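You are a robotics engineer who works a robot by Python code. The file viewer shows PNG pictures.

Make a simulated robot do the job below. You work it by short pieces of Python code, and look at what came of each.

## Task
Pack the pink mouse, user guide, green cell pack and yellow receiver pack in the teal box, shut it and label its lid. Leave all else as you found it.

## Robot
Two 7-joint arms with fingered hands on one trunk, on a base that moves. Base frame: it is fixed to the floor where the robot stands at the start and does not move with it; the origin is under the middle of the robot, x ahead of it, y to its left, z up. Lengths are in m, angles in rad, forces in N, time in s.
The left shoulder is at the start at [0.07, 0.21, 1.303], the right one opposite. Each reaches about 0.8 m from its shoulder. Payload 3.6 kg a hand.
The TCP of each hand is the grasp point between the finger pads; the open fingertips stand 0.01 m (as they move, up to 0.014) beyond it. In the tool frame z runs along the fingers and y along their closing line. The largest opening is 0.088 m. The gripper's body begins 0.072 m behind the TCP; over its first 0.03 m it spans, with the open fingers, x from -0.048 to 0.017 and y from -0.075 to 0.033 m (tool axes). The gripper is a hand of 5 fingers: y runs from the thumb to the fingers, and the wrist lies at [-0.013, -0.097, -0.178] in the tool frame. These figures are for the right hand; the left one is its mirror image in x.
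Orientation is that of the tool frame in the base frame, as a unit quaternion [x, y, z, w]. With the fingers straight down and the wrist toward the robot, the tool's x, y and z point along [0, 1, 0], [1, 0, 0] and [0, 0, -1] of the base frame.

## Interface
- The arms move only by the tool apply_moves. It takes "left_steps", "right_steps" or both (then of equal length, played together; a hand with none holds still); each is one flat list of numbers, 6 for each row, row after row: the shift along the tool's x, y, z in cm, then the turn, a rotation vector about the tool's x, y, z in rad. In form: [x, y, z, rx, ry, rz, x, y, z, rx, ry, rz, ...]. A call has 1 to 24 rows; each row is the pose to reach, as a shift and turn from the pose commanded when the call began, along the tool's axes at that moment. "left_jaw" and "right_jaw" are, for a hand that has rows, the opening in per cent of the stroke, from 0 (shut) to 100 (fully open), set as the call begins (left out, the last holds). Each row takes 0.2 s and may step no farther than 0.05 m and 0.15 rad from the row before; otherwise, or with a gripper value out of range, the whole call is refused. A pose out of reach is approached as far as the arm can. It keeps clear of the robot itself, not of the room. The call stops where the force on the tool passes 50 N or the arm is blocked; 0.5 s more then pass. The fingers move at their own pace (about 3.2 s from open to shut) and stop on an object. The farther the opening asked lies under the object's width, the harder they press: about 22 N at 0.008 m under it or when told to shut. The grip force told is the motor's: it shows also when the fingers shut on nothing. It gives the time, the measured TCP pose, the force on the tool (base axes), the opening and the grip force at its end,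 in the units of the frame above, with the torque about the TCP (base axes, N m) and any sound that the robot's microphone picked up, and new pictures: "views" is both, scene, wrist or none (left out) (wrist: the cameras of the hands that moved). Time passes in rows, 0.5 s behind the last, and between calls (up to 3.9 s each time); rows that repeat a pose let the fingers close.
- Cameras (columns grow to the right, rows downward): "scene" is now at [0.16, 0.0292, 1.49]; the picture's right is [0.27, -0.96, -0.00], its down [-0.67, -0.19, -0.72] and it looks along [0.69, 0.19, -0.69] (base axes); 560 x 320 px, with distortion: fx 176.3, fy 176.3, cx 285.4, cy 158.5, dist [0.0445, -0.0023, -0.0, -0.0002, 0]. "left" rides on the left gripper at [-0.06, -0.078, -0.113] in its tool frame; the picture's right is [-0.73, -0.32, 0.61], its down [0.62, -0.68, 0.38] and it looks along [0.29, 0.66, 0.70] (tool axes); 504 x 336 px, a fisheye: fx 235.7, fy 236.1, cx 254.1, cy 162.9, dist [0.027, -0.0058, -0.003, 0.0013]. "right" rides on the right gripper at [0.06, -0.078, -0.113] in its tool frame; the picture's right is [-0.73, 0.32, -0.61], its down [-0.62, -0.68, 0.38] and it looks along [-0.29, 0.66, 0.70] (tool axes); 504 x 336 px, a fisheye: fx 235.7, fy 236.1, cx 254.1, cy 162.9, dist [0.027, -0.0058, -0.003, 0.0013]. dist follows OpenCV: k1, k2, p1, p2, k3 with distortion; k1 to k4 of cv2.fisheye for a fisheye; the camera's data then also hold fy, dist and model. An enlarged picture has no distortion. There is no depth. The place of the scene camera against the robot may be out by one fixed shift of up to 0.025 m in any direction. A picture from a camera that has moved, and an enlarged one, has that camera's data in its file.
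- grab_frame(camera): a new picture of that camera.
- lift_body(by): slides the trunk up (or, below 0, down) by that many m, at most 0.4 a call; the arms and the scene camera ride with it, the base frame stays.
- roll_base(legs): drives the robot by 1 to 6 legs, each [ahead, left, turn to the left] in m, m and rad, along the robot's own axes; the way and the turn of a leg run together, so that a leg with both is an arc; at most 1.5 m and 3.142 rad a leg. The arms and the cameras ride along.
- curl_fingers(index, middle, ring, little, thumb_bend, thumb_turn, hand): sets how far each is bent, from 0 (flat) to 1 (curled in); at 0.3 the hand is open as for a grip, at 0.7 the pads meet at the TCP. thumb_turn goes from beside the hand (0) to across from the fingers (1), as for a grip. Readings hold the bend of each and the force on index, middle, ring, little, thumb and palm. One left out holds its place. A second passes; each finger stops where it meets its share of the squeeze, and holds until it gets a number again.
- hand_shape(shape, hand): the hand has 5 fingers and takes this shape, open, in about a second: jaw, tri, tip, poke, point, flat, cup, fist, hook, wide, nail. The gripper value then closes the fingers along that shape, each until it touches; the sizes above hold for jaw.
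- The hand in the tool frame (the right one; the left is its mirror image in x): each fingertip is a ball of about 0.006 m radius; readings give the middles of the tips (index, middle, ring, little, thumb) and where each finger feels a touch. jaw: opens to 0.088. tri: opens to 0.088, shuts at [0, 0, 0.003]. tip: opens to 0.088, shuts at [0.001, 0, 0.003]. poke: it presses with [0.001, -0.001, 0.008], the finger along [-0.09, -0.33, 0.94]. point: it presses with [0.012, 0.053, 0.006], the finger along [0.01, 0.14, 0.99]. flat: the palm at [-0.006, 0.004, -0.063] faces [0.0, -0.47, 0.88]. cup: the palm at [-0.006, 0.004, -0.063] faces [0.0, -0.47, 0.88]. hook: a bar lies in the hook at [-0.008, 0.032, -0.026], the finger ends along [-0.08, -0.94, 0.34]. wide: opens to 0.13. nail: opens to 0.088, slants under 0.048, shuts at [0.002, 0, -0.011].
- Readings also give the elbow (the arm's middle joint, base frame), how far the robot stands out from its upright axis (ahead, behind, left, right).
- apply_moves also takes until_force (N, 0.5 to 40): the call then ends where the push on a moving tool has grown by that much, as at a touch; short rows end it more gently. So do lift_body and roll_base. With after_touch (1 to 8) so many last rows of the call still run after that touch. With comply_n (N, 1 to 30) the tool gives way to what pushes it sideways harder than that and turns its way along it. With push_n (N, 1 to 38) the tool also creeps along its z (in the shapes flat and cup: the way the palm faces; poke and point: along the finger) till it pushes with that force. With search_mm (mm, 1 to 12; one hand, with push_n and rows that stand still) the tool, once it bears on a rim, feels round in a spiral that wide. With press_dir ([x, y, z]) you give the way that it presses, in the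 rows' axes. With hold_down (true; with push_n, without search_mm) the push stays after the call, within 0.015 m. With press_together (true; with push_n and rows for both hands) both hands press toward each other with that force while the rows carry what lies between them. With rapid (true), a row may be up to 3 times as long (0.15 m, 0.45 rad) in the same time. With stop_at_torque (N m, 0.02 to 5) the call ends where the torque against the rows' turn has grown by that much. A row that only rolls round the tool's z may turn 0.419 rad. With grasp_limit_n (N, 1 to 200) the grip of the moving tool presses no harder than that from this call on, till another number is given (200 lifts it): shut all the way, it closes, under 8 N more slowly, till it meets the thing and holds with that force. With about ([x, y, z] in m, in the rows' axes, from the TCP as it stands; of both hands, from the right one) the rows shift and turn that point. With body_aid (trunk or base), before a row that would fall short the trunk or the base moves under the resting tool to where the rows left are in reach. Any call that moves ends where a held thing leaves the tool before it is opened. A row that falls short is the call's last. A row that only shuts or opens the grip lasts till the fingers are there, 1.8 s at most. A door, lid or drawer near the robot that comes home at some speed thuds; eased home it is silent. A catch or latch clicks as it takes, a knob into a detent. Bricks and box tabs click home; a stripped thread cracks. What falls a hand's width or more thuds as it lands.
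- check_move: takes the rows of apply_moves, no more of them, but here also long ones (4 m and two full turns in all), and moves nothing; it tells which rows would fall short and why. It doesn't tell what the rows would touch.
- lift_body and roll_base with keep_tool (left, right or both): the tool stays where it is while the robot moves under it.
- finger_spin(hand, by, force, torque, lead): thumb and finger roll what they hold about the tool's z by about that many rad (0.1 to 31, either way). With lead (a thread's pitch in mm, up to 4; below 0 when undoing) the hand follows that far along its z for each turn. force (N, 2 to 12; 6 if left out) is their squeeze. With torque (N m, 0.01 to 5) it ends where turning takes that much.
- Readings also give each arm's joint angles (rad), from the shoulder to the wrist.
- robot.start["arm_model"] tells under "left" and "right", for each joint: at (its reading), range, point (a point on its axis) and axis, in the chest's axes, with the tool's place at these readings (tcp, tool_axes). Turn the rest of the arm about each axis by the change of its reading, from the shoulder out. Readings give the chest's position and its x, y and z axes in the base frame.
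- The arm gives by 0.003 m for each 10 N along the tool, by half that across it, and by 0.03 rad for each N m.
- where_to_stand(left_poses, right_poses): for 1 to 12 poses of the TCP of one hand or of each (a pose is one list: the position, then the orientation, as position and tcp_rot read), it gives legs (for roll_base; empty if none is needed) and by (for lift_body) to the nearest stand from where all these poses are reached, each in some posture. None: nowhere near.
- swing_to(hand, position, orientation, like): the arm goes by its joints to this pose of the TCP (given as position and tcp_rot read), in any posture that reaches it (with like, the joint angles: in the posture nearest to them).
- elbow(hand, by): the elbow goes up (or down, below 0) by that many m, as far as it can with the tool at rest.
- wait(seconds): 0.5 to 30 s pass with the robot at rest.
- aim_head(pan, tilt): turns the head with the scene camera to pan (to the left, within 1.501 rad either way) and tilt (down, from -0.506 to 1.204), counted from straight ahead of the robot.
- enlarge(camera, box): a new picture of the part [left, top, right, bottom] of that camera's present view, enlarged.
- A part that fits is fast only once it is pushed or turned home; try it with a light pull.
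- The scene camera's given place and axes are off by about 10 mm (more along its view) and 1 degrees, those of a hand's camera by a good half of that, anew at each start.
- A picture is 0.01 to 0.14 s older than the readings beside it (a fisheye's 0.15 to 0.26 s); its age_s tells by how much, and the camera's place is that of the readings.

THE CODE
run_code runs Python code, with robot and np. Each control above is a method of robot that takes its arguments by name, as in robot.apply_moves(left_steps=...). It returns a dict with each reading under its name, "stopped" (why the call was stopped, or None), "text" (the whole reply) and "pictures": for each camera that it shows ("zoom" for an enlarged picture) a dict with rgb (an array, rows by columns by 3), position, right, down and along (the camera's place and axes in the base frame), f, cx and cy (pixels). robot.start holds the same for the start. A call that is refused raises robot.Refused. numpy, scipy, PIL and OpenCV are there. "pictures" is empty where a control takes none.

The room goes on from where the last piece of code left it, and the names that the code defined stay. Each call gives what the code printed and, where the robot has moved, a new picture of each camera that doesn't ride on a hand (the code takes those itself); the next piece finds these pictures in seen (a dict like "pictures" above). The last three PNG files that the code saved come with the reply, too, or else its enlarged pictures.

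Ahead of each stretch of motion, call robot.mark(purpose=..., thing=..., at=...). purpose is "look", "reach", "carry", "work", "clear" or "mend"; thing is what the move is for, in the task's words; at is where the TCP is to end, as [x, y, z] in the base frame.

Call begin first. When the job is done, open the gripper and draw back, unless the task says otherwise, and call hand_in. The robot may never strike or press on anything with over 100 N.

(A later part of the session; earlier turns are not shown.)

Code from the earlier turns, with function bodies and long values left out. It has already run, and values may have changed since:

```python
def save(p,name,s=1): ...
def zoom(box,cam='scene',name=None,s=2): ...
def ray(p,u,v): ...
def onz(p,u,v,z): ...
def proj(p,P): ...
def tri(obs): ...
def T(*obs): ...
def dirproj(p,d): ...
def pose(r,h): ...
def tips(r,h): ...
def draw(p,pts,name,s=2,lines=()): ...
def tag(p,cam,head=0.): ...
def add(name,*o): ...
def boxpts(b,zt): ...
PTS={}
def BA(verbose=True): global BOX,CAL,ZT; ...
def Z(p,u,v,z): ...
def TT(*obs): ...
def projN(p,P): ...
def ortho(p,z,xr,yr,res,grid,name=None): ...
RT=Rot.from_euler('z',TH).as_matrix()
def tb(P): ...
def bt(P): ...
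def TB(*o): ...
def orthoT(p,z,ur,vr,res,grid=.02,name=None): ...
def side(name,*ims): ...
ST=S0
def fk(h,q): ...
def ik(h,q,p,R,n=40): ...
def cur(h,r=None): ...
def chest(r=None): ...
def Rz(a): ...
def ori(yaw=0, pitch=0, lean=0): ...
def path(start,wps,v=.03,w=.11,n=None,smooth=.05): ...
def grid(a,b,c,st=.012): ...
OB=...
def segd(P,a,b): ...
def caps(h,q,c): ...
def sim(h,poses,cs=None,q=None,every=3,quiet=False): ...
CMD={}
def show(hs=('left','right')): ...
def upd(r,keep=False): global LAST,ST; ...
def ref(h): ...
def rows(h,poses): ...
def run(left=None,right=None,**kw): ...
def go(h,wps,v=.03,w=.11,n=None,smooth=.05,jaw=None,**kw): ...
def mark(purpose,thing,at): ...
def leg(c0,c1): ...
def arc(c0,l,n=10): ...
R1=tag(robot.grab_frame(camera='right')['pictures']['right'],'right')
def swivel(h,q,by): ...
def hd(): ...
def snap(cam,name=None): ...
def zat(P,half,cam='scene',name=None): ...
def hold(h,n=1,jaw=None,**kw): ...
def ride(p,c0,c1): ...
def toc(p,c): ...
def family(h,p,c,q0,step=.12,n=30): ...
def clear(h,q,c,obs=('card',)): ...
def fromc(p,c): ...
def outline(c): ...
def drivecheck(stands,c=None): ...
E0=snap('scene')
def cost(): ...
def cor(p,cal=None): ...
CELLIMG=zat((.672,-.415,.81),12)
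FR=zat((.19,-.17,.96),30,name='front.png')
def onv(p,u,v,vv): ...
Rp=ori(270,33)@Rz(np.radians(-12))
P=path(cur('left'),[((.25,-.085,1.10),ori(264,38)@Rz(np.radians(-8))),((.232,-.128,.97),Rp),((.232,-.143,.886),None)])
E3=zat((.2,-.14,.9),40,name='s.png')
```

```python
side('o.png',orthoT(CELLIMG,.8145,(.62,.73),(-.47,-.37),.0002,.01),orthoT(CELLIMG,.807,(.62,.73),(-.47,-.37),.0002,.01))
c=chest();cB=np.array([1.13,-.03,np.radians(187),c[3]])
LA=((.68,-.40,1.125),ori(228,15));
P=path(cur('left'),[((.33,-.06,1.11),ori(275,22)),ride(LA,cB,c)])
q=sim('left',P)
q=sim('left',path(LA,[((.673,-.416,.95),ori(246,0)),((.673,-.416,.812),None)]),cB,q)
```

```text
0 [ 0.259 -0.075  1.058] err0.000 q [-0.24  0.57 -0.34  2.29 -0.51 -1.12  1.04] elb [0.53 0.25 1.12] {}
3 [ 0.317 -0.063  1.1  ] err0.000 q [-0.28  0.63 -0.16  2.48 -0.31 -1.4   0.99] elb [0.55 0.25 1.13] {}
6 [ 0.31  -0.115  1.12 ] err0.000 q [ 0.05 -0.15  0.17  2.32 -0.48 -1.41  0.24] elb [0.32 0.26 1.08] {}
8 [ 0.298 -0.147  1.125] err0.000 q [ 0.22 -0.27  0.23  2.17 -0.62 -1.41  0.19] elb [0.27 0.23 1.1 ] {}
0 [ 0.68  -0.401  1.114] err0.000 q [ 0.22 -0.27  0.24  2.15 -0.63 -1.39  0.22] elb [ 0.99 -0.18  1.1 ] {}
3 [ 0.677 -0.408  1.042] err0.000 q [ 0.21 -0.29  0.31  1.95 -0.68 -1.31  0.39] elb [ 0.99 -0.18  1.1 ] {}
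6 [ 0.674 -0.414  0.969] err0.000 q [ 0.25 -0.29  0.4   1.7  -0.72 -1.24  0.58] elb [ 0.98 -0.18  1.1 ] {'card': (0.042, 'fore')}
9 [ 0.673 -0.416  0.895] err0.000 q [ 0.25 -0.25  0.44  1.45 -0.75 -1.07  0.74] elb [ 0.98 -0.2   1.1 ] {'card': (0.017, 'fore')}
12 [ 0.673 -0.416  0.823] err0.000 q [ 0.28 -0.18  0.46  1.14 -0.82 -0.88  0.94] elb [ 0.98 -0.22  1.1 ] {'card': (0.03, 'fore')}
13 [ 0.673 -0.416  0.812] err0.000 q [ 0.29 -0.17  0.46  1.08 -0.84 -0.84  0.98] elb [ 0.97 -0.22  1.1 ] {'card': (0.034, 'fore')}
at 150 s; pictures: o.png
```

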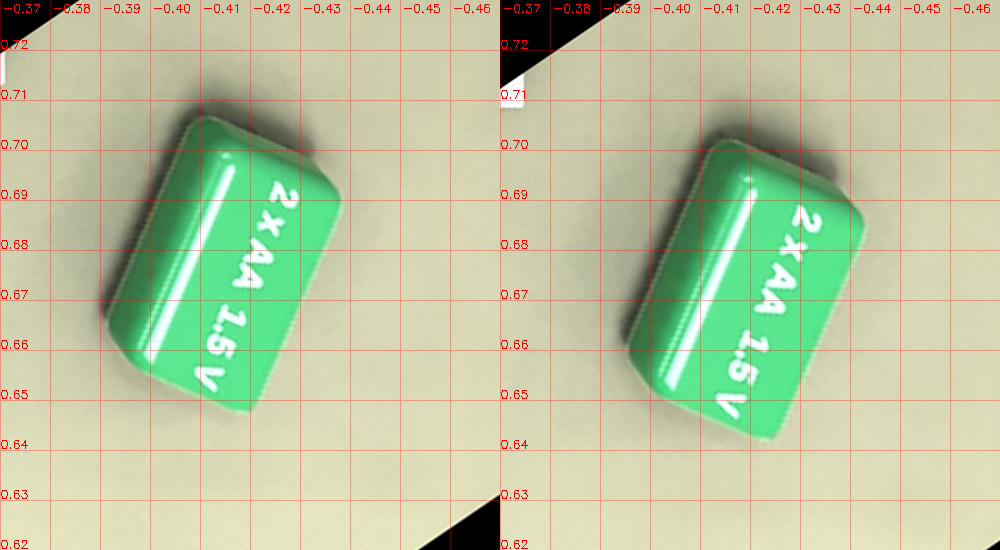

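```python
cB=np.array([1.13,-.05,np.radians(187),c[3]])
LA=((.68,-.41,1.13),ori(212,30));
P=path(cur('left'),[((.265,-.08,1.11),ori(266,30)),ride(LA,cB,c)])
q=sim('left',P)
q=sim('left',path(LA,[((.673,-.42,.95),ori(238,0)),((.671,-.418,.812),ori(246,0))]),cB,q)
mark('reach','green cell pack',(.671,-.418,.812))
run(left=P,left_jaw=62)
eb=ride((tb(ST['left_elbow']),np.eye(3)),chest(),cB)[0];print(eb)
if eb[1]>-.41:
    legs=drivecheck([(1.08,.38,195),(1.13,-.05,187)])
    r=upd(robot.roll_base(legs=legs));show()
    sim('left',path(cur('left'),[((.673,-.42,.95),ori(238,0)),((.671,-.418,.812),ori(246,0))]))
```

```text
0 [ 0.252 -0.077  1.061] err0.000 q [-0.22  0.56 -0.36  2.29 -0.52 -1.11  1.03] elb [0.53 0.25 1.12] {}
3 [ 0.27  -0.094  1.114] err0.000 q [-0.13  0.58 -0.28  2.39 -0.39 -1.3   0.94] elb [0.53 0.22 1.12] {}
6 [ 0.289 -0.142  1.13 ] err0.000 q [-0.01  0.6  -0.21  2.29 -0.29 -1.32  0.91] elb [0.52 0.19 1.13] {}
0 [ 0.68  -0.411  1.119] err0.000 q [ 0.    0.58 -0.22  2.26 -0.3  -1.34  0.92] elb [ 1.08 -0.43  1.12] {'wall': (0.035, 'upper')}
3 [ 0.677 -0.415  1.048] err0.000 q [ 0.04  0.4  -0.19  2.06 -0.31 -1.41  0.93] elb [ 1.06 -0.39  1.1 ] {}
6 [ 0.674 -0.419  0.974] err0.000 q [ 0.1   0.16 -0.05  1.79 -0.37 -1.41  0.88] elb [ 1.04 -0.32  1.08] {'card': (0.057, 'cam')}
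9 [ 0.672 -0.419  0.898] err0.000 q [ 0.14  0.1  -0.02  1.5  -0.44 -1.28  1.01] elb [ 1.02 -0.3   1.08] {'card': (0.044, 'fore')}
12 [ 0.671 -0.418  0.824] err0.000 q [ 0.21  0.06 -0.02  1.16 -0.55 -1.08  1.23] elb [ 1.   -0.3   1.09] {'card': (0.05, 'fore')}
13 [ 0.671 -0.418  0.812] err0.000 q [ 0.23  0.06 -0.02  1.09 -0.57 -1.04  1.27] elb [ 0.99 -0.3   1.09] {'card': (0.053, 'fore')}
{"left joints allow a turn about the tool's z of": [4.363, -0.698]}
t 151.9 stopped None chest [ 0.2096  0.4284 -1.9849  1.382 ] []
left [ 0.2896 -0.1433  1.1301] y [ 0.019 -0.867  0.498] z [ 0.011 -0.498 -0.867] F [-1.1 -0.5 -0.1] w 0.0541 gf 0.0 [0.1, 0.0, 0.0, 0.1, 0.0, 0.0] 
   elb [0.4948 0.2074 1.1078] q [-0.037, 0.487, -0.136, 2.295, -0.304, -1.285, 0.794]
[ 1.0858 -0.408   1.1079]
[-0.65   0.624 -0.895] {'table': 0.175, 'blue': 0.395, 'cab': 0.165, 'conv': 0.236, 'wall': 0.636, 'carton': 0.489}
[ 0.033  0.432 -0.14 ] {'table': 0.134, 'blue': 1.154, 'cab': 0.127, 'conv': 0.254, 'wall': 0.22, 'carton': 0.765}
{'cut short': 'leg 1'}
t 159.5 stopped None chest [ 1.1372 -0.0331 -3.0068  1.3816] []
left [ 0.6924 -0.3985  1.1304] y [-0.729 -0.467  0.5  ] z [-0.423 -0.267 -0.866] F [0.3 0.4 0.3] w 0.0541 gf 0.0 [0.1, 0.0, 0.1, 0.0, 0.0, 0.0] 
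   elb [ 1.0996 -0.3933  1.1089] q [-0.037, 0.487, -0.136, 2.293, -0.305, -1.283, 0.794]
right [0.6422 0.1918 1.1601] y [-0.829 -0.112  0.548] z [-0.544 -0.07  -0.836] F [ 0.2  0.1 -0.2] w 0.0668 gf 0.0 [0.1, 0.0, 0.1, 0.0, 0.0, 0.0] 
   elb [1.0602 0.301  1.1064] q [-0.227, 0.415, 0.22, 2.426, 0.318, -0.991, 0.208]
0 [ 0.691 -0.4    1.119] err0.000 q [-0.02  0.47 -0.14  2.26 -0.31 -1.3   0.8 ] elb [ 1.09 -0.39  1.11] {}
3 [ 0.683 -0.408  1.047] err0.000 q [ 0.04  0.36 -0.15  2.04 -0.31 -1.38  0.87] elb [ 1.07 -0.36  1.09] {}
6 [ 0.676 -0.417  0.973] err0.000 q [ 0.14  0.23 -0.09  1.74 -0.31 -1.41  0.92] elb [ 1.04 -0.33  1.09] {'card': (0.056, 'cam')}
9 [ 0.672 -0.419  0.898] err0.000 q [ 0.19  0.17 -0.08  1.44 -0.37 -1.27  1.06] elb [ 1.02 -0.31  1.09] {'card': (0.045, 'fore')}
12 [ 0.671 -0.418  0.824] err0.000 q [ 0.26  0.13 -0.09  1.09 -0.48 -1.07  1.26] elb [ 1.   -0.3   1.09] {'card': (0.05, 'fore')}
13 [ 0.671 -0.418  0.812] err0.000 q [ 0.28  0.12 -0.1   1.02 -0.5  -1.03  1.3 ] elb [ 0.99 -0.3   1.1 ] {'card': (0.053, 'fore')}
at 160 s; pictures: scene
```

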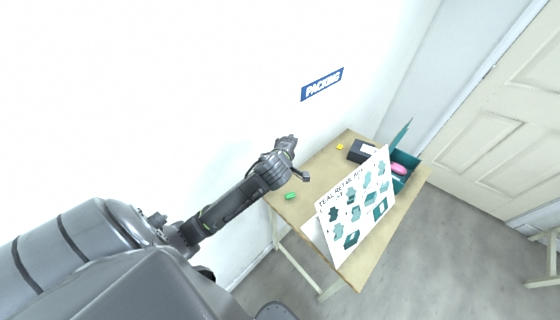

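```python
P=path(cur('left'),[((.675,-.42,.96),ori(234,13)),((.671,-.418,.85),ori(246,0))])
sim('left',P)
run(left=P)
LL1=snap('left','l.png')
side('o.png',orthoT(LL1,.8145,(.62,.73),(-.47,-.37),.0002,.01),orthoT(LL1,.807,(.62,.73),(-.47,-.37),.0002,.01))
```

```text
0 [ 0.691 -0.4    1.119] err0.000 q [-0.03  0.47 -0.15  2.26 -0.32 -1.29  0.81] elb [ 1.1  -0.39  1.11] {}
3 [ 0.683 -0.41   1.043] err0.000 q [-0.    0.35 -0.17  2.03 -0.42 -1.29  0.92] elb [ 1.08 -0.36  1.09] {'card': (0.053, 'cam')}
6 [ 0.676 -0.419  0.965] err0.000 q [ 0.07  0.25 -0.16  1.74 -0.48 -1.28  1.04] elb [ 1.06 -0.33  1.09] {'card': (0.039, 'cam')}
9 [ 0.672 -0.419  0.886] err0.000 q [ 0.17  0.17 -0.12  1.41 -0.46 -1.22  1.17] elb [ 1.03 -0.31  1.09] {'card': (0.033, 'fore')}
11 [ 0.671 -0.418  0.85 ] err0.000 q [ 0.23  0.14 -0.1   1.22 -0.45 -1.17  1.23] elb [ 1.01 -0.3   1.09] {'card': (0.042, 'fore')}
{"left joints allow a turn about the tool's z of": [2.269, -1.047]}
t 162.4 stopped None chest [ 1.1381 -0.0327 -3.0068  1.3814] []
left [ 0.6691 -0.4176  0.8503] y [-0.409 -0.912  0.004] z [-0.003 -0.003 -1.   ] F [-0.  -0.8  0.1] w 0.0541 gf 0.0 [0.0, 0.0, 0.1, 0.0, 0.1, 0.0] 
   elb [ 1.0069 -0.2982  1.0934] q [0.23, 0.115, -0.054, 1.225, -0.476, -1.152, 1.194]
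at 162 s; pictures: scene, l.png, o.png
```

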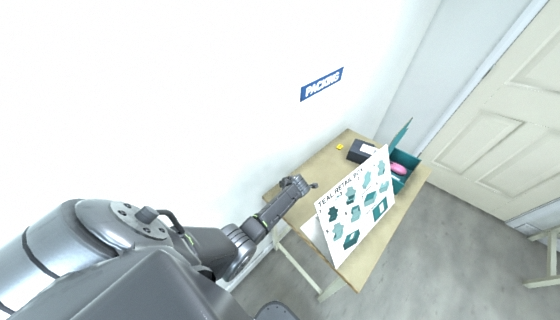

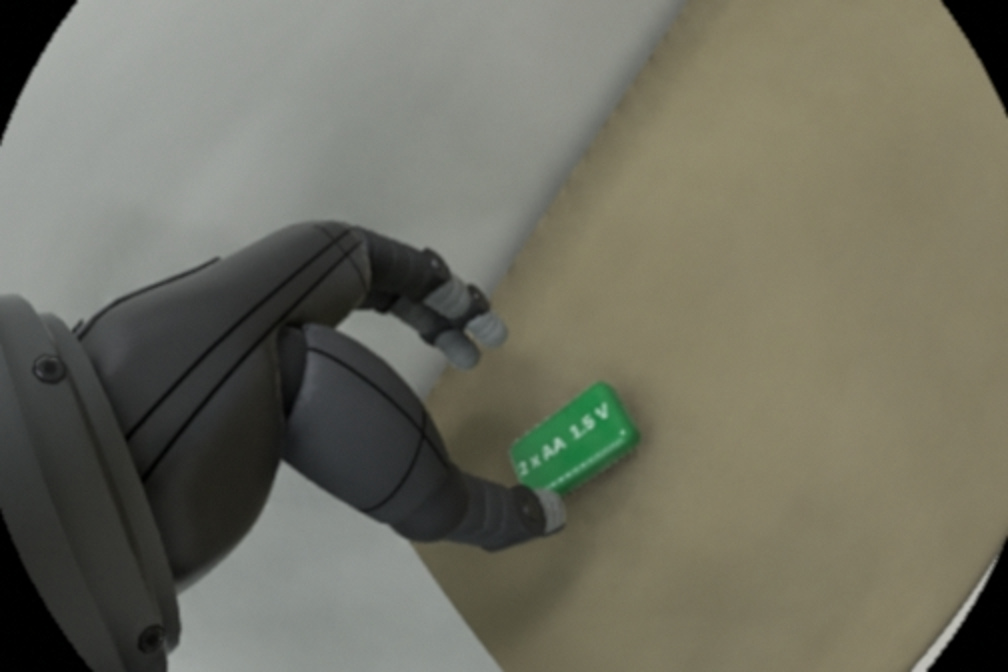

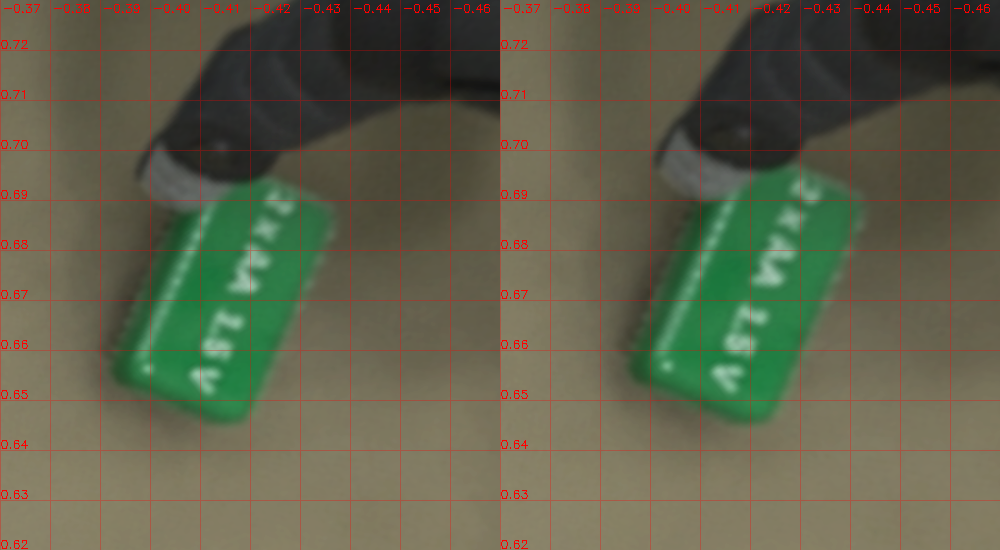

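```python
CMD.clear()
go('left',[((.6725,-.4175,.811),ori(246,0))],n=4,jaw=50)
hold('left',2,jaw=15,grasp_limit_n=5)
print(tb(tips(ST,'left')))
if ST['left_finger forces'][4]>2:
    mark('carry','green cell pack',(.235,-.125,.82))
    go('left',[((.6725,-.419,.85),None)],n=4)
LL1=snap('left','l.png')
```

```text
{"left joints allow a turn about the tool's z of": [1.222, -0.698]}
t 163.7 stopped None chest [ 1.1381 -0.0327 -3.0068  1.3814] []
left [ 0.6755 -0.4169  0.8109] y [-0.4   -0.917 -0.002] z [ 0.003  0.001 -1.   ] F [0.1 1.  0.1] w 0.0434 gf 0.1 [0.0, 0.0, 0.0, 0.0, 0.0, 0.0] 
   elb [ 0.9984 -0.316   1.0987] q [0.271, 0.188, -0.216, 1.047, -0.417, -1.075, 1.379]
{'left_mean force': [-0.07, 0.0, 0.2], 'left_touch': [[-0.0082, 0.0146, 0.0032], [0.0067, 0.0135, 0.0031], None, None, [0.0002, -0.0149, 0.0022]], 'right_mean force': [-0.03, -0.14, -0.02], "left joints allow a turn about the tool's z of": [1.222, -0.698]}
t 165.1 stopped None chest [ 1.1382 -0.0328 -3.0068  1.3814] []
left [ 0.6753 -0.4165  0.8108] y [-0.4   -0.917 -0.002] z [ 0.003  0.001 -1.   ] F [ 0.3 -0.6  0.2] w 0.0251 gf 5.1 [2.6, 2.6, 0.1, 0.0, 5.2, 0.1] 
   elb [ 0.9943 -0.3129  1.1014] q [0.271, 0.187, -0.216, 1.047, -0.417, -1.073, 1.379]
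[[ 0.6611 -0.4314  0.8074]
 [ 0.6748 -0.4356  0.8075]
 [ 0.6969 -0.4201  0.8614]
 [ 0.7053 -0.4224  0.867 ]
 [ 0.6832 -0.3989  0.8087]]
{'left_touch': [[-0.0074, 0.0136, 0.0031], [0.0073, 0.0144, 0.0027], None, None, [-0.0004, -0.0147, 0.0021]], "left joints allow a turn about the tool's z of": [1.396, -1.047]}
t 166.3 stopped None chest [ 1.1382 -0.0328 -3.0068  1.3814] []
left [ 0.6752 -0.4182  0.8512] y [-0.402 -0.916 -0.002] z [ 0.003  0.001 -1.   ] F [-0.2 -0.4 -0.3] w 0.0251 gf 4.8 [2.4, 2.4, 0.0, 0.1, 5.0, 0.1] 
   elb [ 1.0106 -0.3252  1.0981] q [0.234, 0.229, -0.22, 1.244, -0.356, -1.211, 1.312]
at 166 s; pictures: scene, l.png
```

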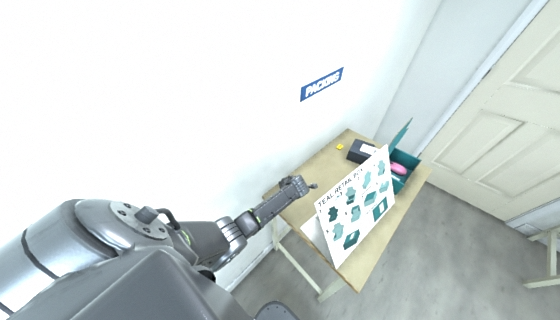

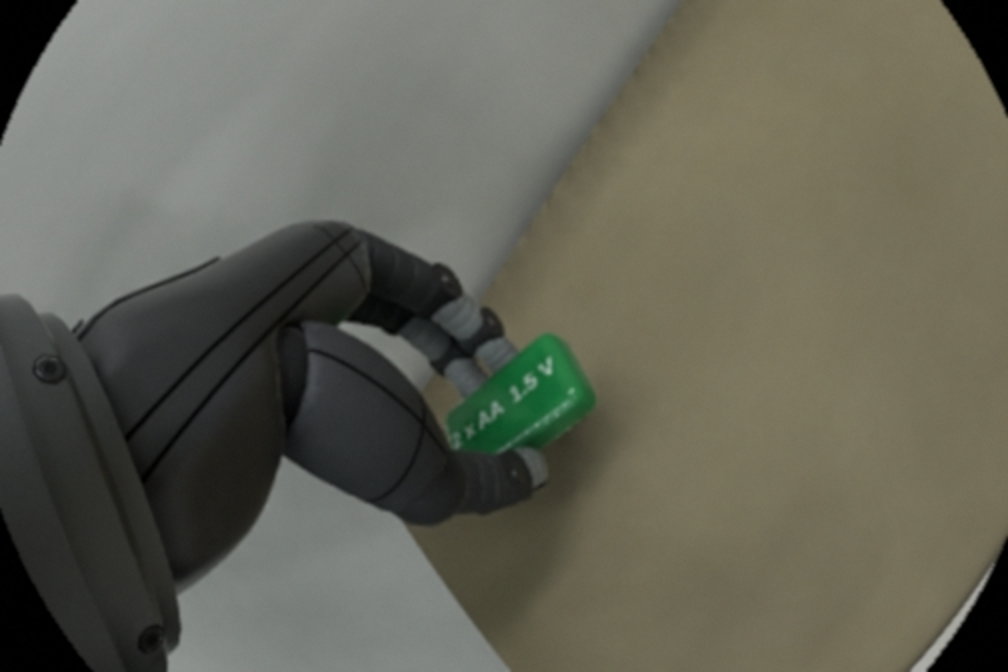

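```python
P=path(ref('left'),[((.672,-.425,.96),ori(236,15)),((.665,-.41,1.07),ori(224,28)),((.655,-.37,1.135),ori(220,32))],v=.035)
sim('left',P)
run(left=P)
if not ST['stopped'] and ST['left_finger forces'][4]>2:
    legs=drivecheck([(1.08,.36,195),(.16,.44,248)])
    r=upd(robot.roll_base(legs=legs));show()
    P=path(cur('left'),[((.235,-.12,1.0),ori(272,17)),((.233,-.146,.90),ori(270,8)),((.233,-.151,.835),None)])
    sim('left',P)
```

```text
0 [ 0.672 -0.42   0.864] err0.000 q [ 0.22  0.24 -0.23  1.29 -0.37 -1.23  1.3 ] elb [ 1.02 -0.33  1.1 ] {'card': (0.041, 'fore')}
3 [ 0.672 -0.424  0.953] err0.000 q [ 0.12  0.34 -0.28  1.66 -0.46 -1.32  1.21] elb [ 1.05 -0.35  1.1 ] {'card': (0.031, 'fore')}
6 [ 0.667 -0.413  1.044] err0.000 q [ 0.09  0.44 -0.31  1.95 -0.49 -1.35  1.09] elb [ 1.06 -0.38  1.1 ] {'card': (0.047, 'cam')}
9 [ 0.657 -0.377  1.123] err0.000 q [ 0.14  0.39 -0.33  2.13 -0.53 -1.41  0.91] elb [ 1.05 -0.37  1.1 ] {}
10 [ 0.655 -0.37   1.135] err0.000 q [ 0.15  0.35 -0.31  2.15 -0.55 -1.41  0.86] elb [ 1.04 -0.36  1.1 ] {}
{'left_touch': [[-0.0071, 0.0139, 0.0036], [0.0077, 0.0138, 0.003], None, None, [-0.0004, -0.0149, 0.002]], "left joints allow a turn about the tool's z of": [4.363, -0.524]}
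t 169.1 stopped None chest [ 1.1385 -0.0326 -3.0068  1.3812] []
left [ 0.6562 -0.3696  1.1349] y [-0.648 -0.549  0.527] z [-0.401 -0.343 -0.85 ] F [-0.4 -0.1 -0.6] w 0.0251 gf 4.9 [2.4, 2.4, 0.1, 0.0, 5.1, 0.0] 
   elb [ 1.0503 -0.3097  1.0847] q [0.103, 0.201, -0.208, 2.164, -0.6, -1.33, 0.721]
[-0.02  -0.397  0.127] {'table': 0.144, 'blue': 1.149, 'cab': 0.119, 'conv': 0.254, 'wall': 0.256, 'carton': 0.763}
[ 0.659 -0.694  0.925] {'table': 0.174, 'blue': 0.305, 'cab': 0.203, 'conv': 0.251, 'wall': 0.636, 'carton': 0.48}
{'left_touch': [[-0.0072, 0.0141, 0.0034], [0.0072, 0.0137, 0.0036], None, None, [0.0002, -0.0158, 0.0027]], 'cut short': 'leg 2'}
t 176.7 stopped None chest [ 0.1603  0.4588 -1.9894  1.3827] []
left [ 0.1968 -0.1291  1.1344] y [ 0.126 -0.841  0.527] z [ 0.079 -0.521 -0.85 ] F [ 0.5 -0.3  0.7] w 0.0251 gf 5.3 [2.4, 2.5, 0.0, 0.0, 5.1, 0.0] 
   elb [0.3548 0.2351 1.0825] q [0.103, 0.201, -0.208, 2.162, -0.6, -1.33, 0.721]
right [-0.2911  0.1551  1.1601] y [-0.34  -0.765  0.547] z [-0.224 -0.498 -0.837] F [ 0.5 -1.1  0.6] w 0.0668 gf 0.0 [0.0, 0.0, 0.1, 0.0, 0.0, 0.0] 
   elb [-0.161   0.5676  1.107 ] q [-0.227, 0.415, 0.222, 2.426, 0.319, -0.991, 0.208]
0 [ 0.2   -0.128  1.123] err0.000 q [ 0.08  0.21 -0.19  2.14 -0.57 -1.31  0.73] elb [0.36 0.24 1.09] {}
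3 [ 0.221 -0.123  1.049] err0.000 q [-0.02  0.28 -0.13  2.05 -0.39 -1.19  0.74] elb [0.39 0.26 1.09] {}
6 [ 0.234 -0.127  0.973] err0.000 q [-0.03  0.32 -0.11  1.85 -0.25 -1.06  0.73] elb [0.4  0.26 1.09] {'lid': (0.055, 'palm')}
9 [ 0.233 -0.145  0.897] err0.000 q [ 0.07  0.31 -0.15  1.52 -0.16 -0.9   0.72] elb [0.39 0.23 1.09] {'lid': (0.029, 'palm')}
12 [ 0.233 -0.151  0.835] err0.000 q [ 0.13  0.26 -0.16  1.24 -0.26 -0.69  0.78] elb [0.37 0.22 1.09] {'lid': (0.023, 'palm'), 'card': (0.059, 'wrist'), 'box': (0.012, 'wrist')}
at 177 s; pictures: scene
```

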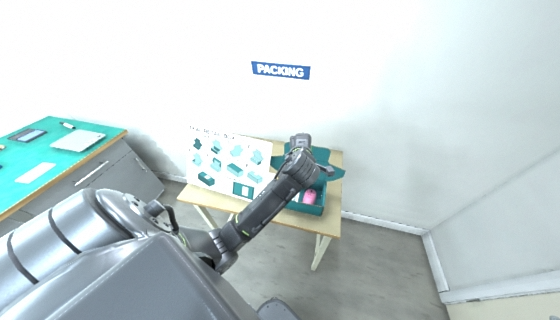

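```python
mark('carry','green cell pack',(.233,-.151,.82))
run(left=P)
go('left',[((.233,-.151,.817),None)],n=3,until_force=2.5)
LL1=snap('left','l0.png')
mark('clear','green cell pack',(.22,-.05,1.0))
hold('left',1,jaw=46)
go('left',[((.233,-.146,.90),None),((.225,-.10,.96),ori(268,15)),((.21,-.02,1.0),ori(255,25))])
LL1=snap('left','l.png');E3=zat((.2,-.14,.9),40,name='s.png')
for n,u,v in(('farflap top in',331,135),('far lid top',332,122),('tuck far base',345,124),('tuck near base',835,211),('near lid top',846,214),('nearflap top in',846,228),('near out top',1024,309),('near out low',993,371),('mid',900,406),('low',830,415),('root',795,414),('tuck top',700,47),('tuck side top',867,100),('near crease',815,290),('far crease',326,220),('hinge',550,364)):
    print(n,onv(FR,u,v,-.2005))
```

```text
{'left_touch': [[-0.0068, 0.0129, 0.0039], [0.0076, 0.0138, 0.0034], None, None, [-0.0006, -0.0155, 0.0034]], "left joints allow a turn about the tool's z of": [0.698, -1.571]}
t 179.9 stopped None chest [ 0.1607  0.4581 -1.9894  1.3828] []
left [ 0.23   -0.1498  0.8352] y [ 0.003 -0.99   0.14 ] z [-0.004 -0.14  -0.99 ] F [ 0.1  0.3 -1.3] w 0.0237 gf 5.0 [2.3, 2.6, 0.0, 0.0, 5.2, 0.0] 
   elb [0.3668 0.2246 1.0905] q [0.12, 0.243, -0.134, 1.255, -0.264, -0.691, 0.766]
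{'left_touch': [[-0.0071, 0.0135, 0.0037], [0.0075, 0.0135, 0.0032], None, None, [-0.0002, -0.016, 0.0032]], "left joints allow a turn about the tool's z of": [0.698, -1.396], 'stopped in row 3 (left hand)': "the force on the tool changed by as much as was asked; the commanded pose now lies on the row's line, as far along as the tool got"}
t 181.4 stopped stopped in row 3 (left hand): the force on the tool changed by as much as was asked; the commanded pose now lies on the row's line, as far along as the tool got chest [ 0.1606  0.4576 -1.9894  1.3827] []
left [ 0.2323 -0.1499  0.8213] y [ 0.003 -0.99   0.138] z [-0.004 -0.138 -0.99 ] F [-0.  -0.1  0.6] w 0.0237 gf 5.1 [2.5, 2.7, 0.0, 0.1, 5.7, 0.0] 
   elb [0.3586 0.2236 1.0906] q [0.134, 0.229, -0.127, 1.187, -0.29, -0.639, 0.782]
{'left_mean force': [0.36, -0.25, 0.53], 'right_mean force': [0.04, 0.28, 0.21], "left joints allow a turn about the tool's z of": [0.698, -1.396]}
t 183.1 stopped None chest [ 0.1606  0.4581 -1.9894  1.3827] []
left [ 0.2326 -0.1494  0.8215] y [ 0.003 -0.99   0.138] z [-0.004 -0.138 -0.99 ] F [0.  0.3 0.4] w 0.0422 gf 0.0 [0.1, 0.0, 0.0, 0.1, 0.3, 0.0] 
   elb [0.3601 0.2243 1.0902] q [0.133, 0.229, -0.127, 1.187, -0.291, -0.639, 0.784]
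{"left joints allow a turn about the tool's z of": [4.538, -0.524]}
t 185.8 stopped None chest [ 0.1616  0.4612 -1.9894  1.3814] []
left [ 0.2091 -0.02    1.0006] y [-0.237 -0.874  0.424] z [-0.105 -0.41  -0.906] F [-1.2  0.5  0.2] w 0.0407 gf 0.1 [0.0, 0.0, 0.0, 0.0, 0.1, 0.1] 
   elb [0.4554 0.3563 1.1058] q [-0.422, 0.351, -0.148, 2.206, -0.363, -0.787, 0.7]
farflap top in [ 0.2899 -0.2005  1.0071]
far lid top [ 0.2897 -0.2005  1.0147]
tuck far base [ 0.2846 -0.2005  1.015 ]
tuck near base [ 0.099  -0.2005  1.0166]
near lid top [ 0.0949 -0.2005  1.0161]
nearflap top in [ 0.0931 -0.2005  1.0084]
near out top [ 0.0213 -0.2005  0.9814]
near out low [ 0.0212 -0.2005  0.9406]
mid [ 0.0483 -0.2005  0.9061]
low [ 0.0728 -0.2005  0.8904]
root [ 0.0863 -0.2005  0.8862]
tuck top [ 0.161  -0.2005  1.0882]
tuck side top [ 0.1015 -0.2005  1.0766]
near crease [ 0.096  -0.2005  0.9692]
far crease [ 0.2903 -0.2005  0.9544]
hinge [ 0.1897 -0.2005  0.8866]
at 186 s; pictures: scene, l0.png, l.png, s.png
```

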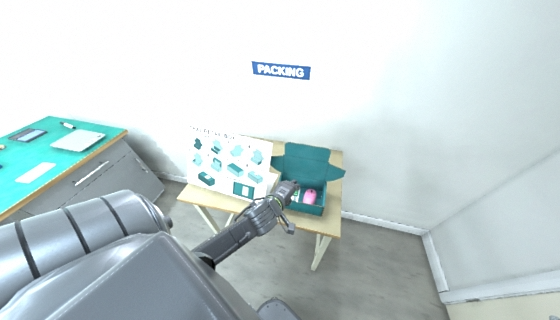

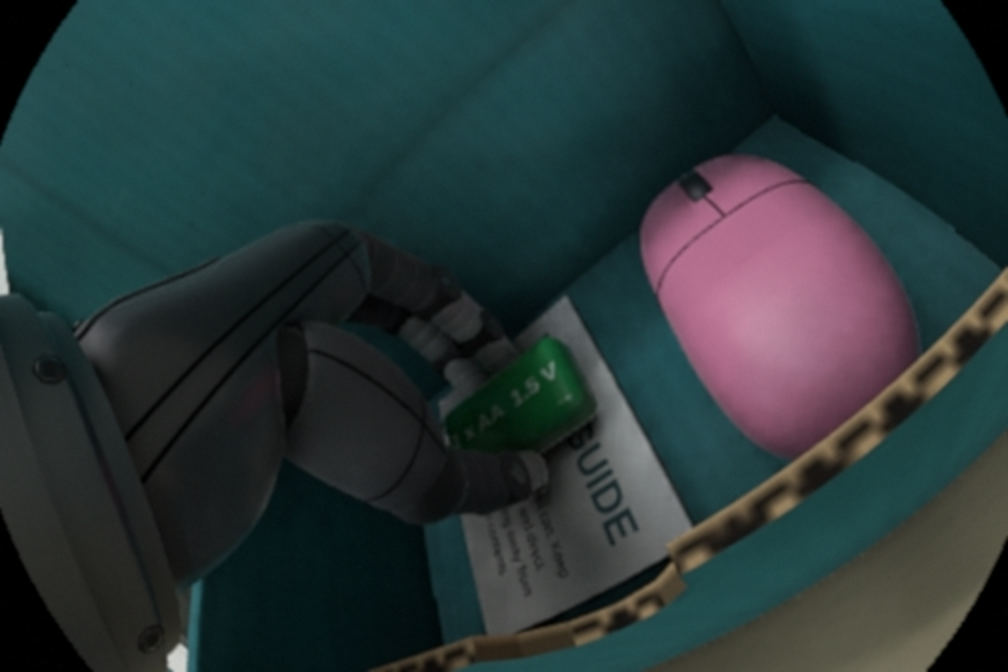

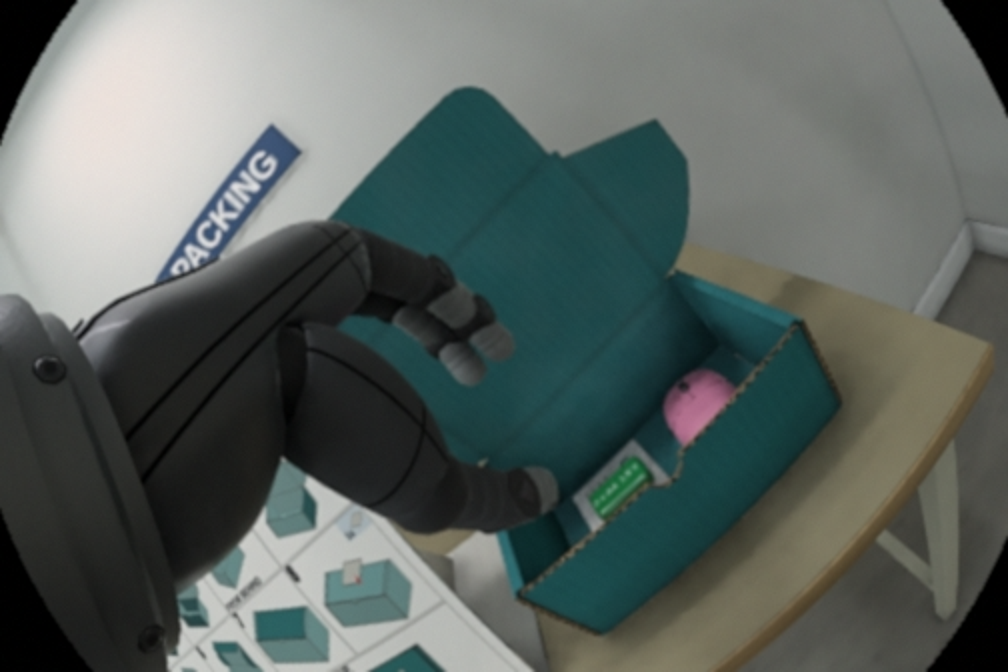

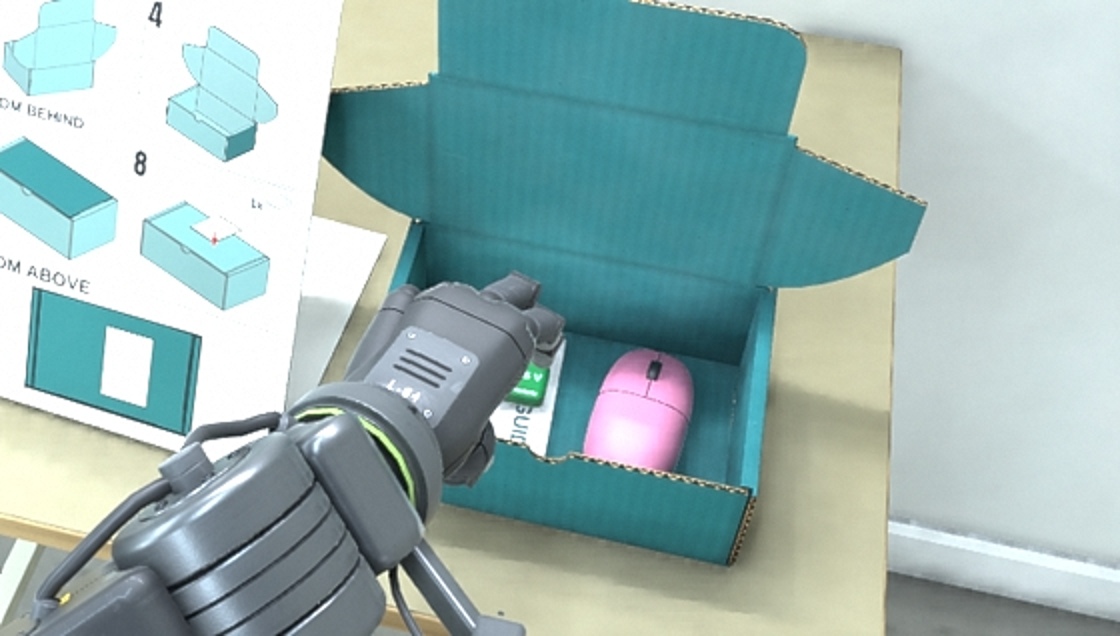

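```python
c=chest();legs=drivecheck([(-.25,.33,315),(-.295,-.02,360)])
def sweep(legs,c=None):
    c0=chest();c=c0;cs=[]
    for l in legs:
        a=arc(c,l,12);cs+=a;c=a[-1]
    for h in('left','right'):
        print(h,{k:round(min(clear(h,np.array(ST[h+'_joint angles']),x,(k,))[0] for x in cs),3) for k in OB},'wall',round(min(clear(h,np.array(ST[h+'_joint angles']),x)[1] for x in cs),3))
    return c
cR=sweep(legs)
print([tb(PTS[k]) for k in('rc1','rc2','rc3','rc4')])
H=ride(cur('right'),c,cR)
q=sim('right',path(H,[((.195,-.42,.99),ori(0,10,6)),((.204,-.446,.86),ori(2,0,7)),((.204,-.446,.811),None)],v=.035),cR)
```

```text
[ 0.057 -0.456  1.204] {'table': 0.18, 'blue': 0.088, 'cab': 1.122, 'conv': 0.968, 'wall': 0.565, 'carton': 0.567}
[ 0.095 -0.349  0.785] {'table': 0.065, 'blue': 0.16, 'cab': 1.52, 'conv': 1.425, 'wall': 0.263, 'carton': 0.879}
left {'lid': np.float64(0.19), 'card': np.float64(0.18), 'disp': np.float64(0.306), 'box': np.float64(0.171)} wall 0.515
right {'lid': np.float64(0.13), 'card': np.float64(0.247), 'disp': np.float64(0.312), 'box': np.float64(0.318)} wall 0.093
[array([ 0.1861, -0.4588,  0.8111]), array([ 0.2269, -0.457 ,  0.81  ]), array([ 0.2236, -0.4309,  0.8106]), array([ 0.1851, -0.4342,  0.8079])]
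0 [ 0.17  -0.318  1.147] err0.000 q [-0.22  0.43  0.22  2.38  0.34 -0.98  0.2 ] elb [-0.26 -0.36  1.11] {}
3 [ 0.182 -0.365  1.074] err0.000 q [-0.21  0.52  0.21  2.13  0.42 -0.94  0.13] elb [-0.25 -0.39  1.12] {}
6 [ 0.193 -0.413  0.998] err0.000 q [-0.12  0.6   0.13  1.83  0.49 -0.9   0.03] elb [-0.23 -0.41  1.13] {}
9 [ 0.2   -0.436  0.912] err0.000 q [ 0.01  0.59  0.    1.48  0.53 -0.78 -0.09] elb [-0.2  -0.4   1.13] {'wall': (0.043, 'wrist')}
12 [ 0.204 -0.446  0.825] err0.000 q [ 0.17  0.52 -0.12  1.04  0.62 -0.58 -0.28] elb [-0.15 -0.38  1.12] {'disp': (0.035, 'wrist'), 'wall': (0.033, 'wrist')}
13 [ 0.204 -0.446  0.811] err0.000 q [ 0.2   0.51 -0.14  0.96  0.65 -0.53 -0.32] elb [-0.15 -0.38  1.12] {'disp': (0.025, 'wrist'), 'wall': (0.033, 'wrist')}
at 186 s; pictures: none, as the robot has not moved
```

```python
print('blue leg',tb(onz(cor(E0),435,219,0)))
mark('reach','yellow receiver pack',(.205,-.446,.811))
legs=drivecheck([(-.24,.29,315),(-.295,-.01,360)])
r=upd(robot.roll_base(legs=legs));show()
if not ST['stopped']:
    upd(robot.aim_head(pan=-.3,tilt=.75))
    P=path(cur('right'),[((.195,-.42,.99),ori(0,10,6)),((.204,-.445,.86),ori(2,0,6))],v=.035)
    q=sim('right',P)
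    if chest()[1]>-.035:
        run(right=P)
        upd(robot.hand_shape(shape='tri',hand='right'))
        R7=snap('right','r.png');R8=zat((.205,-.445,.805),50,'right')
        side('o.png',orthoT(R8,.809,(.15,.26),(-.50,-.39),.0002,.01),orthoT(R1,.809,(.15,.26),(-.50,-.39),.0002,.01))
```

```text
blue leg [-0.3653  0.8783  0.    ]
[ 0.101 -0.453  1.204] {'table': 0.145, 'blue': 0.103, 'cab': 1.123, 'conv': 0.969, 'wall': 0.525, 'carton': 0.569}
[ 0.066 -0.306  0.785] {'table': 0.065, 'blue': 0.198, 'cab': 1.509, 'conv': 1.428, 'wall': 0.273, 'carton': 0.903}
{'cut short': 'leg 1'}
t 191.1 stopped None chest [-0.3247 -0.012  -0.0159  1.3821] []
left [0.0968 0.2214 1.0008] y [0.898 0.123 0.423] z [ 0.417  0.066 -0.906] F [ 0.5 -0.4  0.1] w 0.0407 gf 0.1 [0.0, 0.0, 0.0, 0.0, 0.0, 0.1] 
   elb [-0.3437  0.3053  1.1072] q [-0.424, 0.354, -0.147, 2.206, -0.358, -0.785, 0.702]
right [ 0.1308 -0.3074  1.1588] y [ 0.835 -0.014  0.549] z [ 0.549 -0.011 -0.836] F [-0.1 -0.7  1. ] w 0.0668 gf 0.0 [0.0, 0.0, 0.0, 0.1, 0.0, 0.1] 
   elb [-0.2952 -0.3493  1.1048] q [-0.225, 0.414, 0.218, 2.426, 0.314, -0.993, 0.209]
0 [ 0.137 -0.311  1.149] err0.000 q [-0.21  0.43  0.21  2.38  0.33 -0.99  0.2 ] elb [-0.29 -0.35  1.11] {}
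3 [ 0.162 -0.358  1.081] err0.000 q [-0.15  0.52  0.18  2.1   0.42 -0.94  0.13] elb [-0.27 -0.38  1.12] {}
6 [ 0.187 -0.406  1.011] err0.000 q [-0.01  0.6   0.08  1.76  0.5  -0.9   0.02] elb [-0.24 -0.39  1.13] {}
9 [ 0.199 -0.432  0.929] err0.000 q [ 0.13  0.59 -0.04  1.39  0.57 -0.79 -0.13] elb [-0.2  -0.39  1.13] {'wall': (0.045, 'wrist')}
12 [ 0.204 -0.445  0.86 ] err0.000 q [ 0.29  0.54 -0.14  1.01  0.66 -0.66 -0.31] elb [-0.16 -0.38  1.14] {'disp': (0.057, 'palm'), 'wall': (0.032, 'wrist')}
{"right joints allow a turn about the tool's z of": [1.745, -0.698]}
t 196.2 stopped None chest [-0.3244 -0.0079 -0.0151  1.3832] []
right [ 0.204  -0.4469  0.8607] y [ 0.999  0.035 -0.001] z [ 0.003 -0.106 -0.994] F [ 1.  -0.8  0.4] w 0.0668 gf 0.0 [0.0, 0.0, 0.0, 0.0, 0.0, 0.1] 
   elb [-0.1661 -0.377   1.1344] q [0.271, 0.55, -0.143, 1.038, 0.663, -0.665, -0.295]
at 197 s; pictures: scene, r.png, o.png
```

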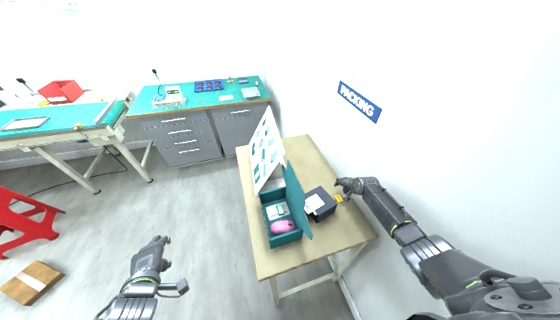

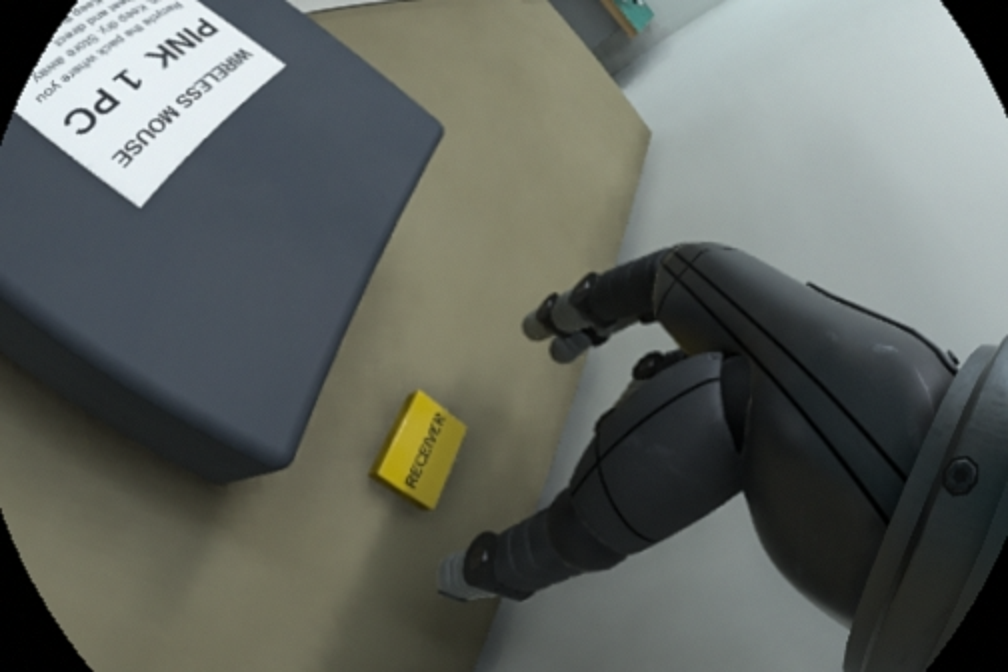

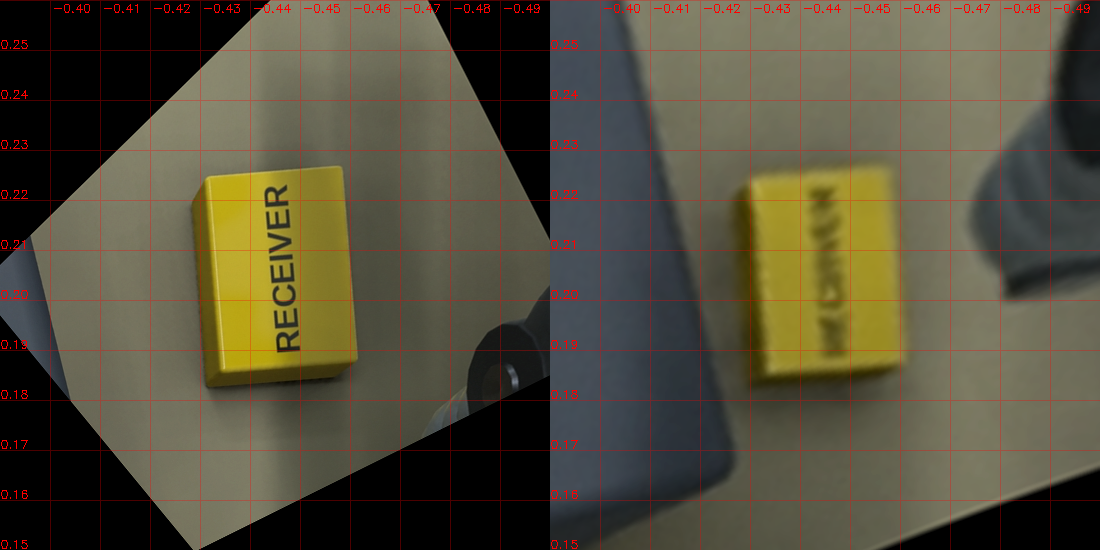

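```python
CMD.clear()
Rr=ori(4.3,0,3)
go('right',[((.2063,-.446,.822),Rr)],n=4,jaw=60)
go('right',[((.2063,-.446,.807),Rr)],n=3,until_force=2.5)
print(tb(tips(ST,'right')))
p,R=cur('right');G=(p+[0,0,.0005],R)
run(right=[G,G],right_jaw=30,grasp_limit_n=4)
print(tb(tips(ST,'right')))
if ST['right_finger forces'][4]>1.5:
    mark('carry','yellow receiver pack',(.232,-.118,.82))
    go('right',[((.206,-.444,.85),None)],n=5)
R7=snap('right','r.png')
```

```text
{"right joints allow a turn about the tool's z of": [1.571, -0.175]}
t 198.6 stopped None chest [-0.3245 -0.0077 -0.0151  1.3832] []
right [ 0.2058 -0.4437  0.8224] y [ 0.997  0.076 -0.001] z [ 0.003 -0.054 -0.999] F [-0.4 -0.2  0.3] w 0.0536 gf 0.1 [0.0, 0.0, 0.1, 0.0, 0.1, 0.0] 
   elb [-0.1344 -0.3654  1.1415] q [0.389, 0.503, -0.185, 0.735, 0.934, -0.55, -0.628]
{'right_touch': [[0.0112, 0.0343, 0.0103], None, None, None, None], "right joints allow a turn about the tool's z of": [0.0, 0.0], 'stopped in row 3 (right hand)': "the force on the tool changed by as much as was asked; the commanded pose now lies on the row's line, as far along as the tool got"}
t 200.1 stopped stopped in row 3 (right hand): the force on the tool changed by as much as was asked; the commanded pose now lies on the row's line, as far along as the tool got chest [-0.3244 -0.0078 -0.0151  1.3832] []
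right [ 0.2094 -0.4438  0.8104] y [ 0.997  0.076 -0.001] z [ 0.003 -0.054 -0.999] F [ 0.6 -0.3  0.9] w 0.0541 gf 0.0 [0.5, 0.0, 0.1, 0.0, 0.1, 0.1] 
   elb [-0.1185 -0.3566  1.1469] q [0.443, 0.473, -0.182, 0.607, 1.009, -0.51, -0.754]
[[ 0.2411 -0.4351  0.8063]
 [ 0.2425 -0.4494  0.8066]
 [ 0.2051 -0.4621  0.8575]
 [ 0.205  -0.4721  0.8638]
 [ 0.1772 -0.4463  0.8076]]
{'right_touch': [[0.0079, 0.0178, 0.003], [-0.0071, 0.0178, 0.0026], None, None, [0.0002, -0.0219, 0.0019]], "right joints allow a turn about the tool's z of": [0.0, 0.0]}
t 201.8 stopped None chest [-0.3244 -0.0078 -0.0151  1.3832] []
right [ 0.206  -0.4443  0.8111] y [ 0.997  0.076 -0.001] z [ 0.003 -0.054 -0.999] F [ 0.1 -0.4 -0.2] w 0.0358 gf 4.1 [1.8, 2.4, 0.1, 0.1, 4.3, 0.0] 
   elb [-0.1221 -0.3589  1.1427] q [0.436, 0.476, -0.182, 0.62, 1.002, -0.511, -0.742]
[[ 0.2286 -0.436   0.8077]
 [ 0.2285 -0.4511  0.8074]
 [ 0.2023 -0.4631  0.8628]
 [ 0.2023 -0.4727  0.8688]
 [ 0.1807 -0.4466  0.8096]]
{'right_touch': [[0.008, 0.0185, 0.003], [-0.006, 0.0184, 0.003], None, None, [-0.0001, -0.0225, 0.0022]], "right joints allow a turn about the tool's z of": [1.745, -0.524]}
t 203.4 stopped None chest [-0.3244 -0.0079 -0.0151  1.3832] []
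right [ 0.202  -0.4416  0.8483] y [0.997 0.08  0.   ] z [ 0.004 -0.048 -0.999] F [-0.6  0.1 -0.6] w 0.0358 gf 4.5 [1.8, 2.4, 0.0, 0.0, 4.1, 0.0] 
   elb [-0.1541 -0.3749  1.1413] q [0.311, 0.553, -0.169, 0.929, 0.855, -0.632, -0.471]
at 203 s; pictures: scene, r.png
```

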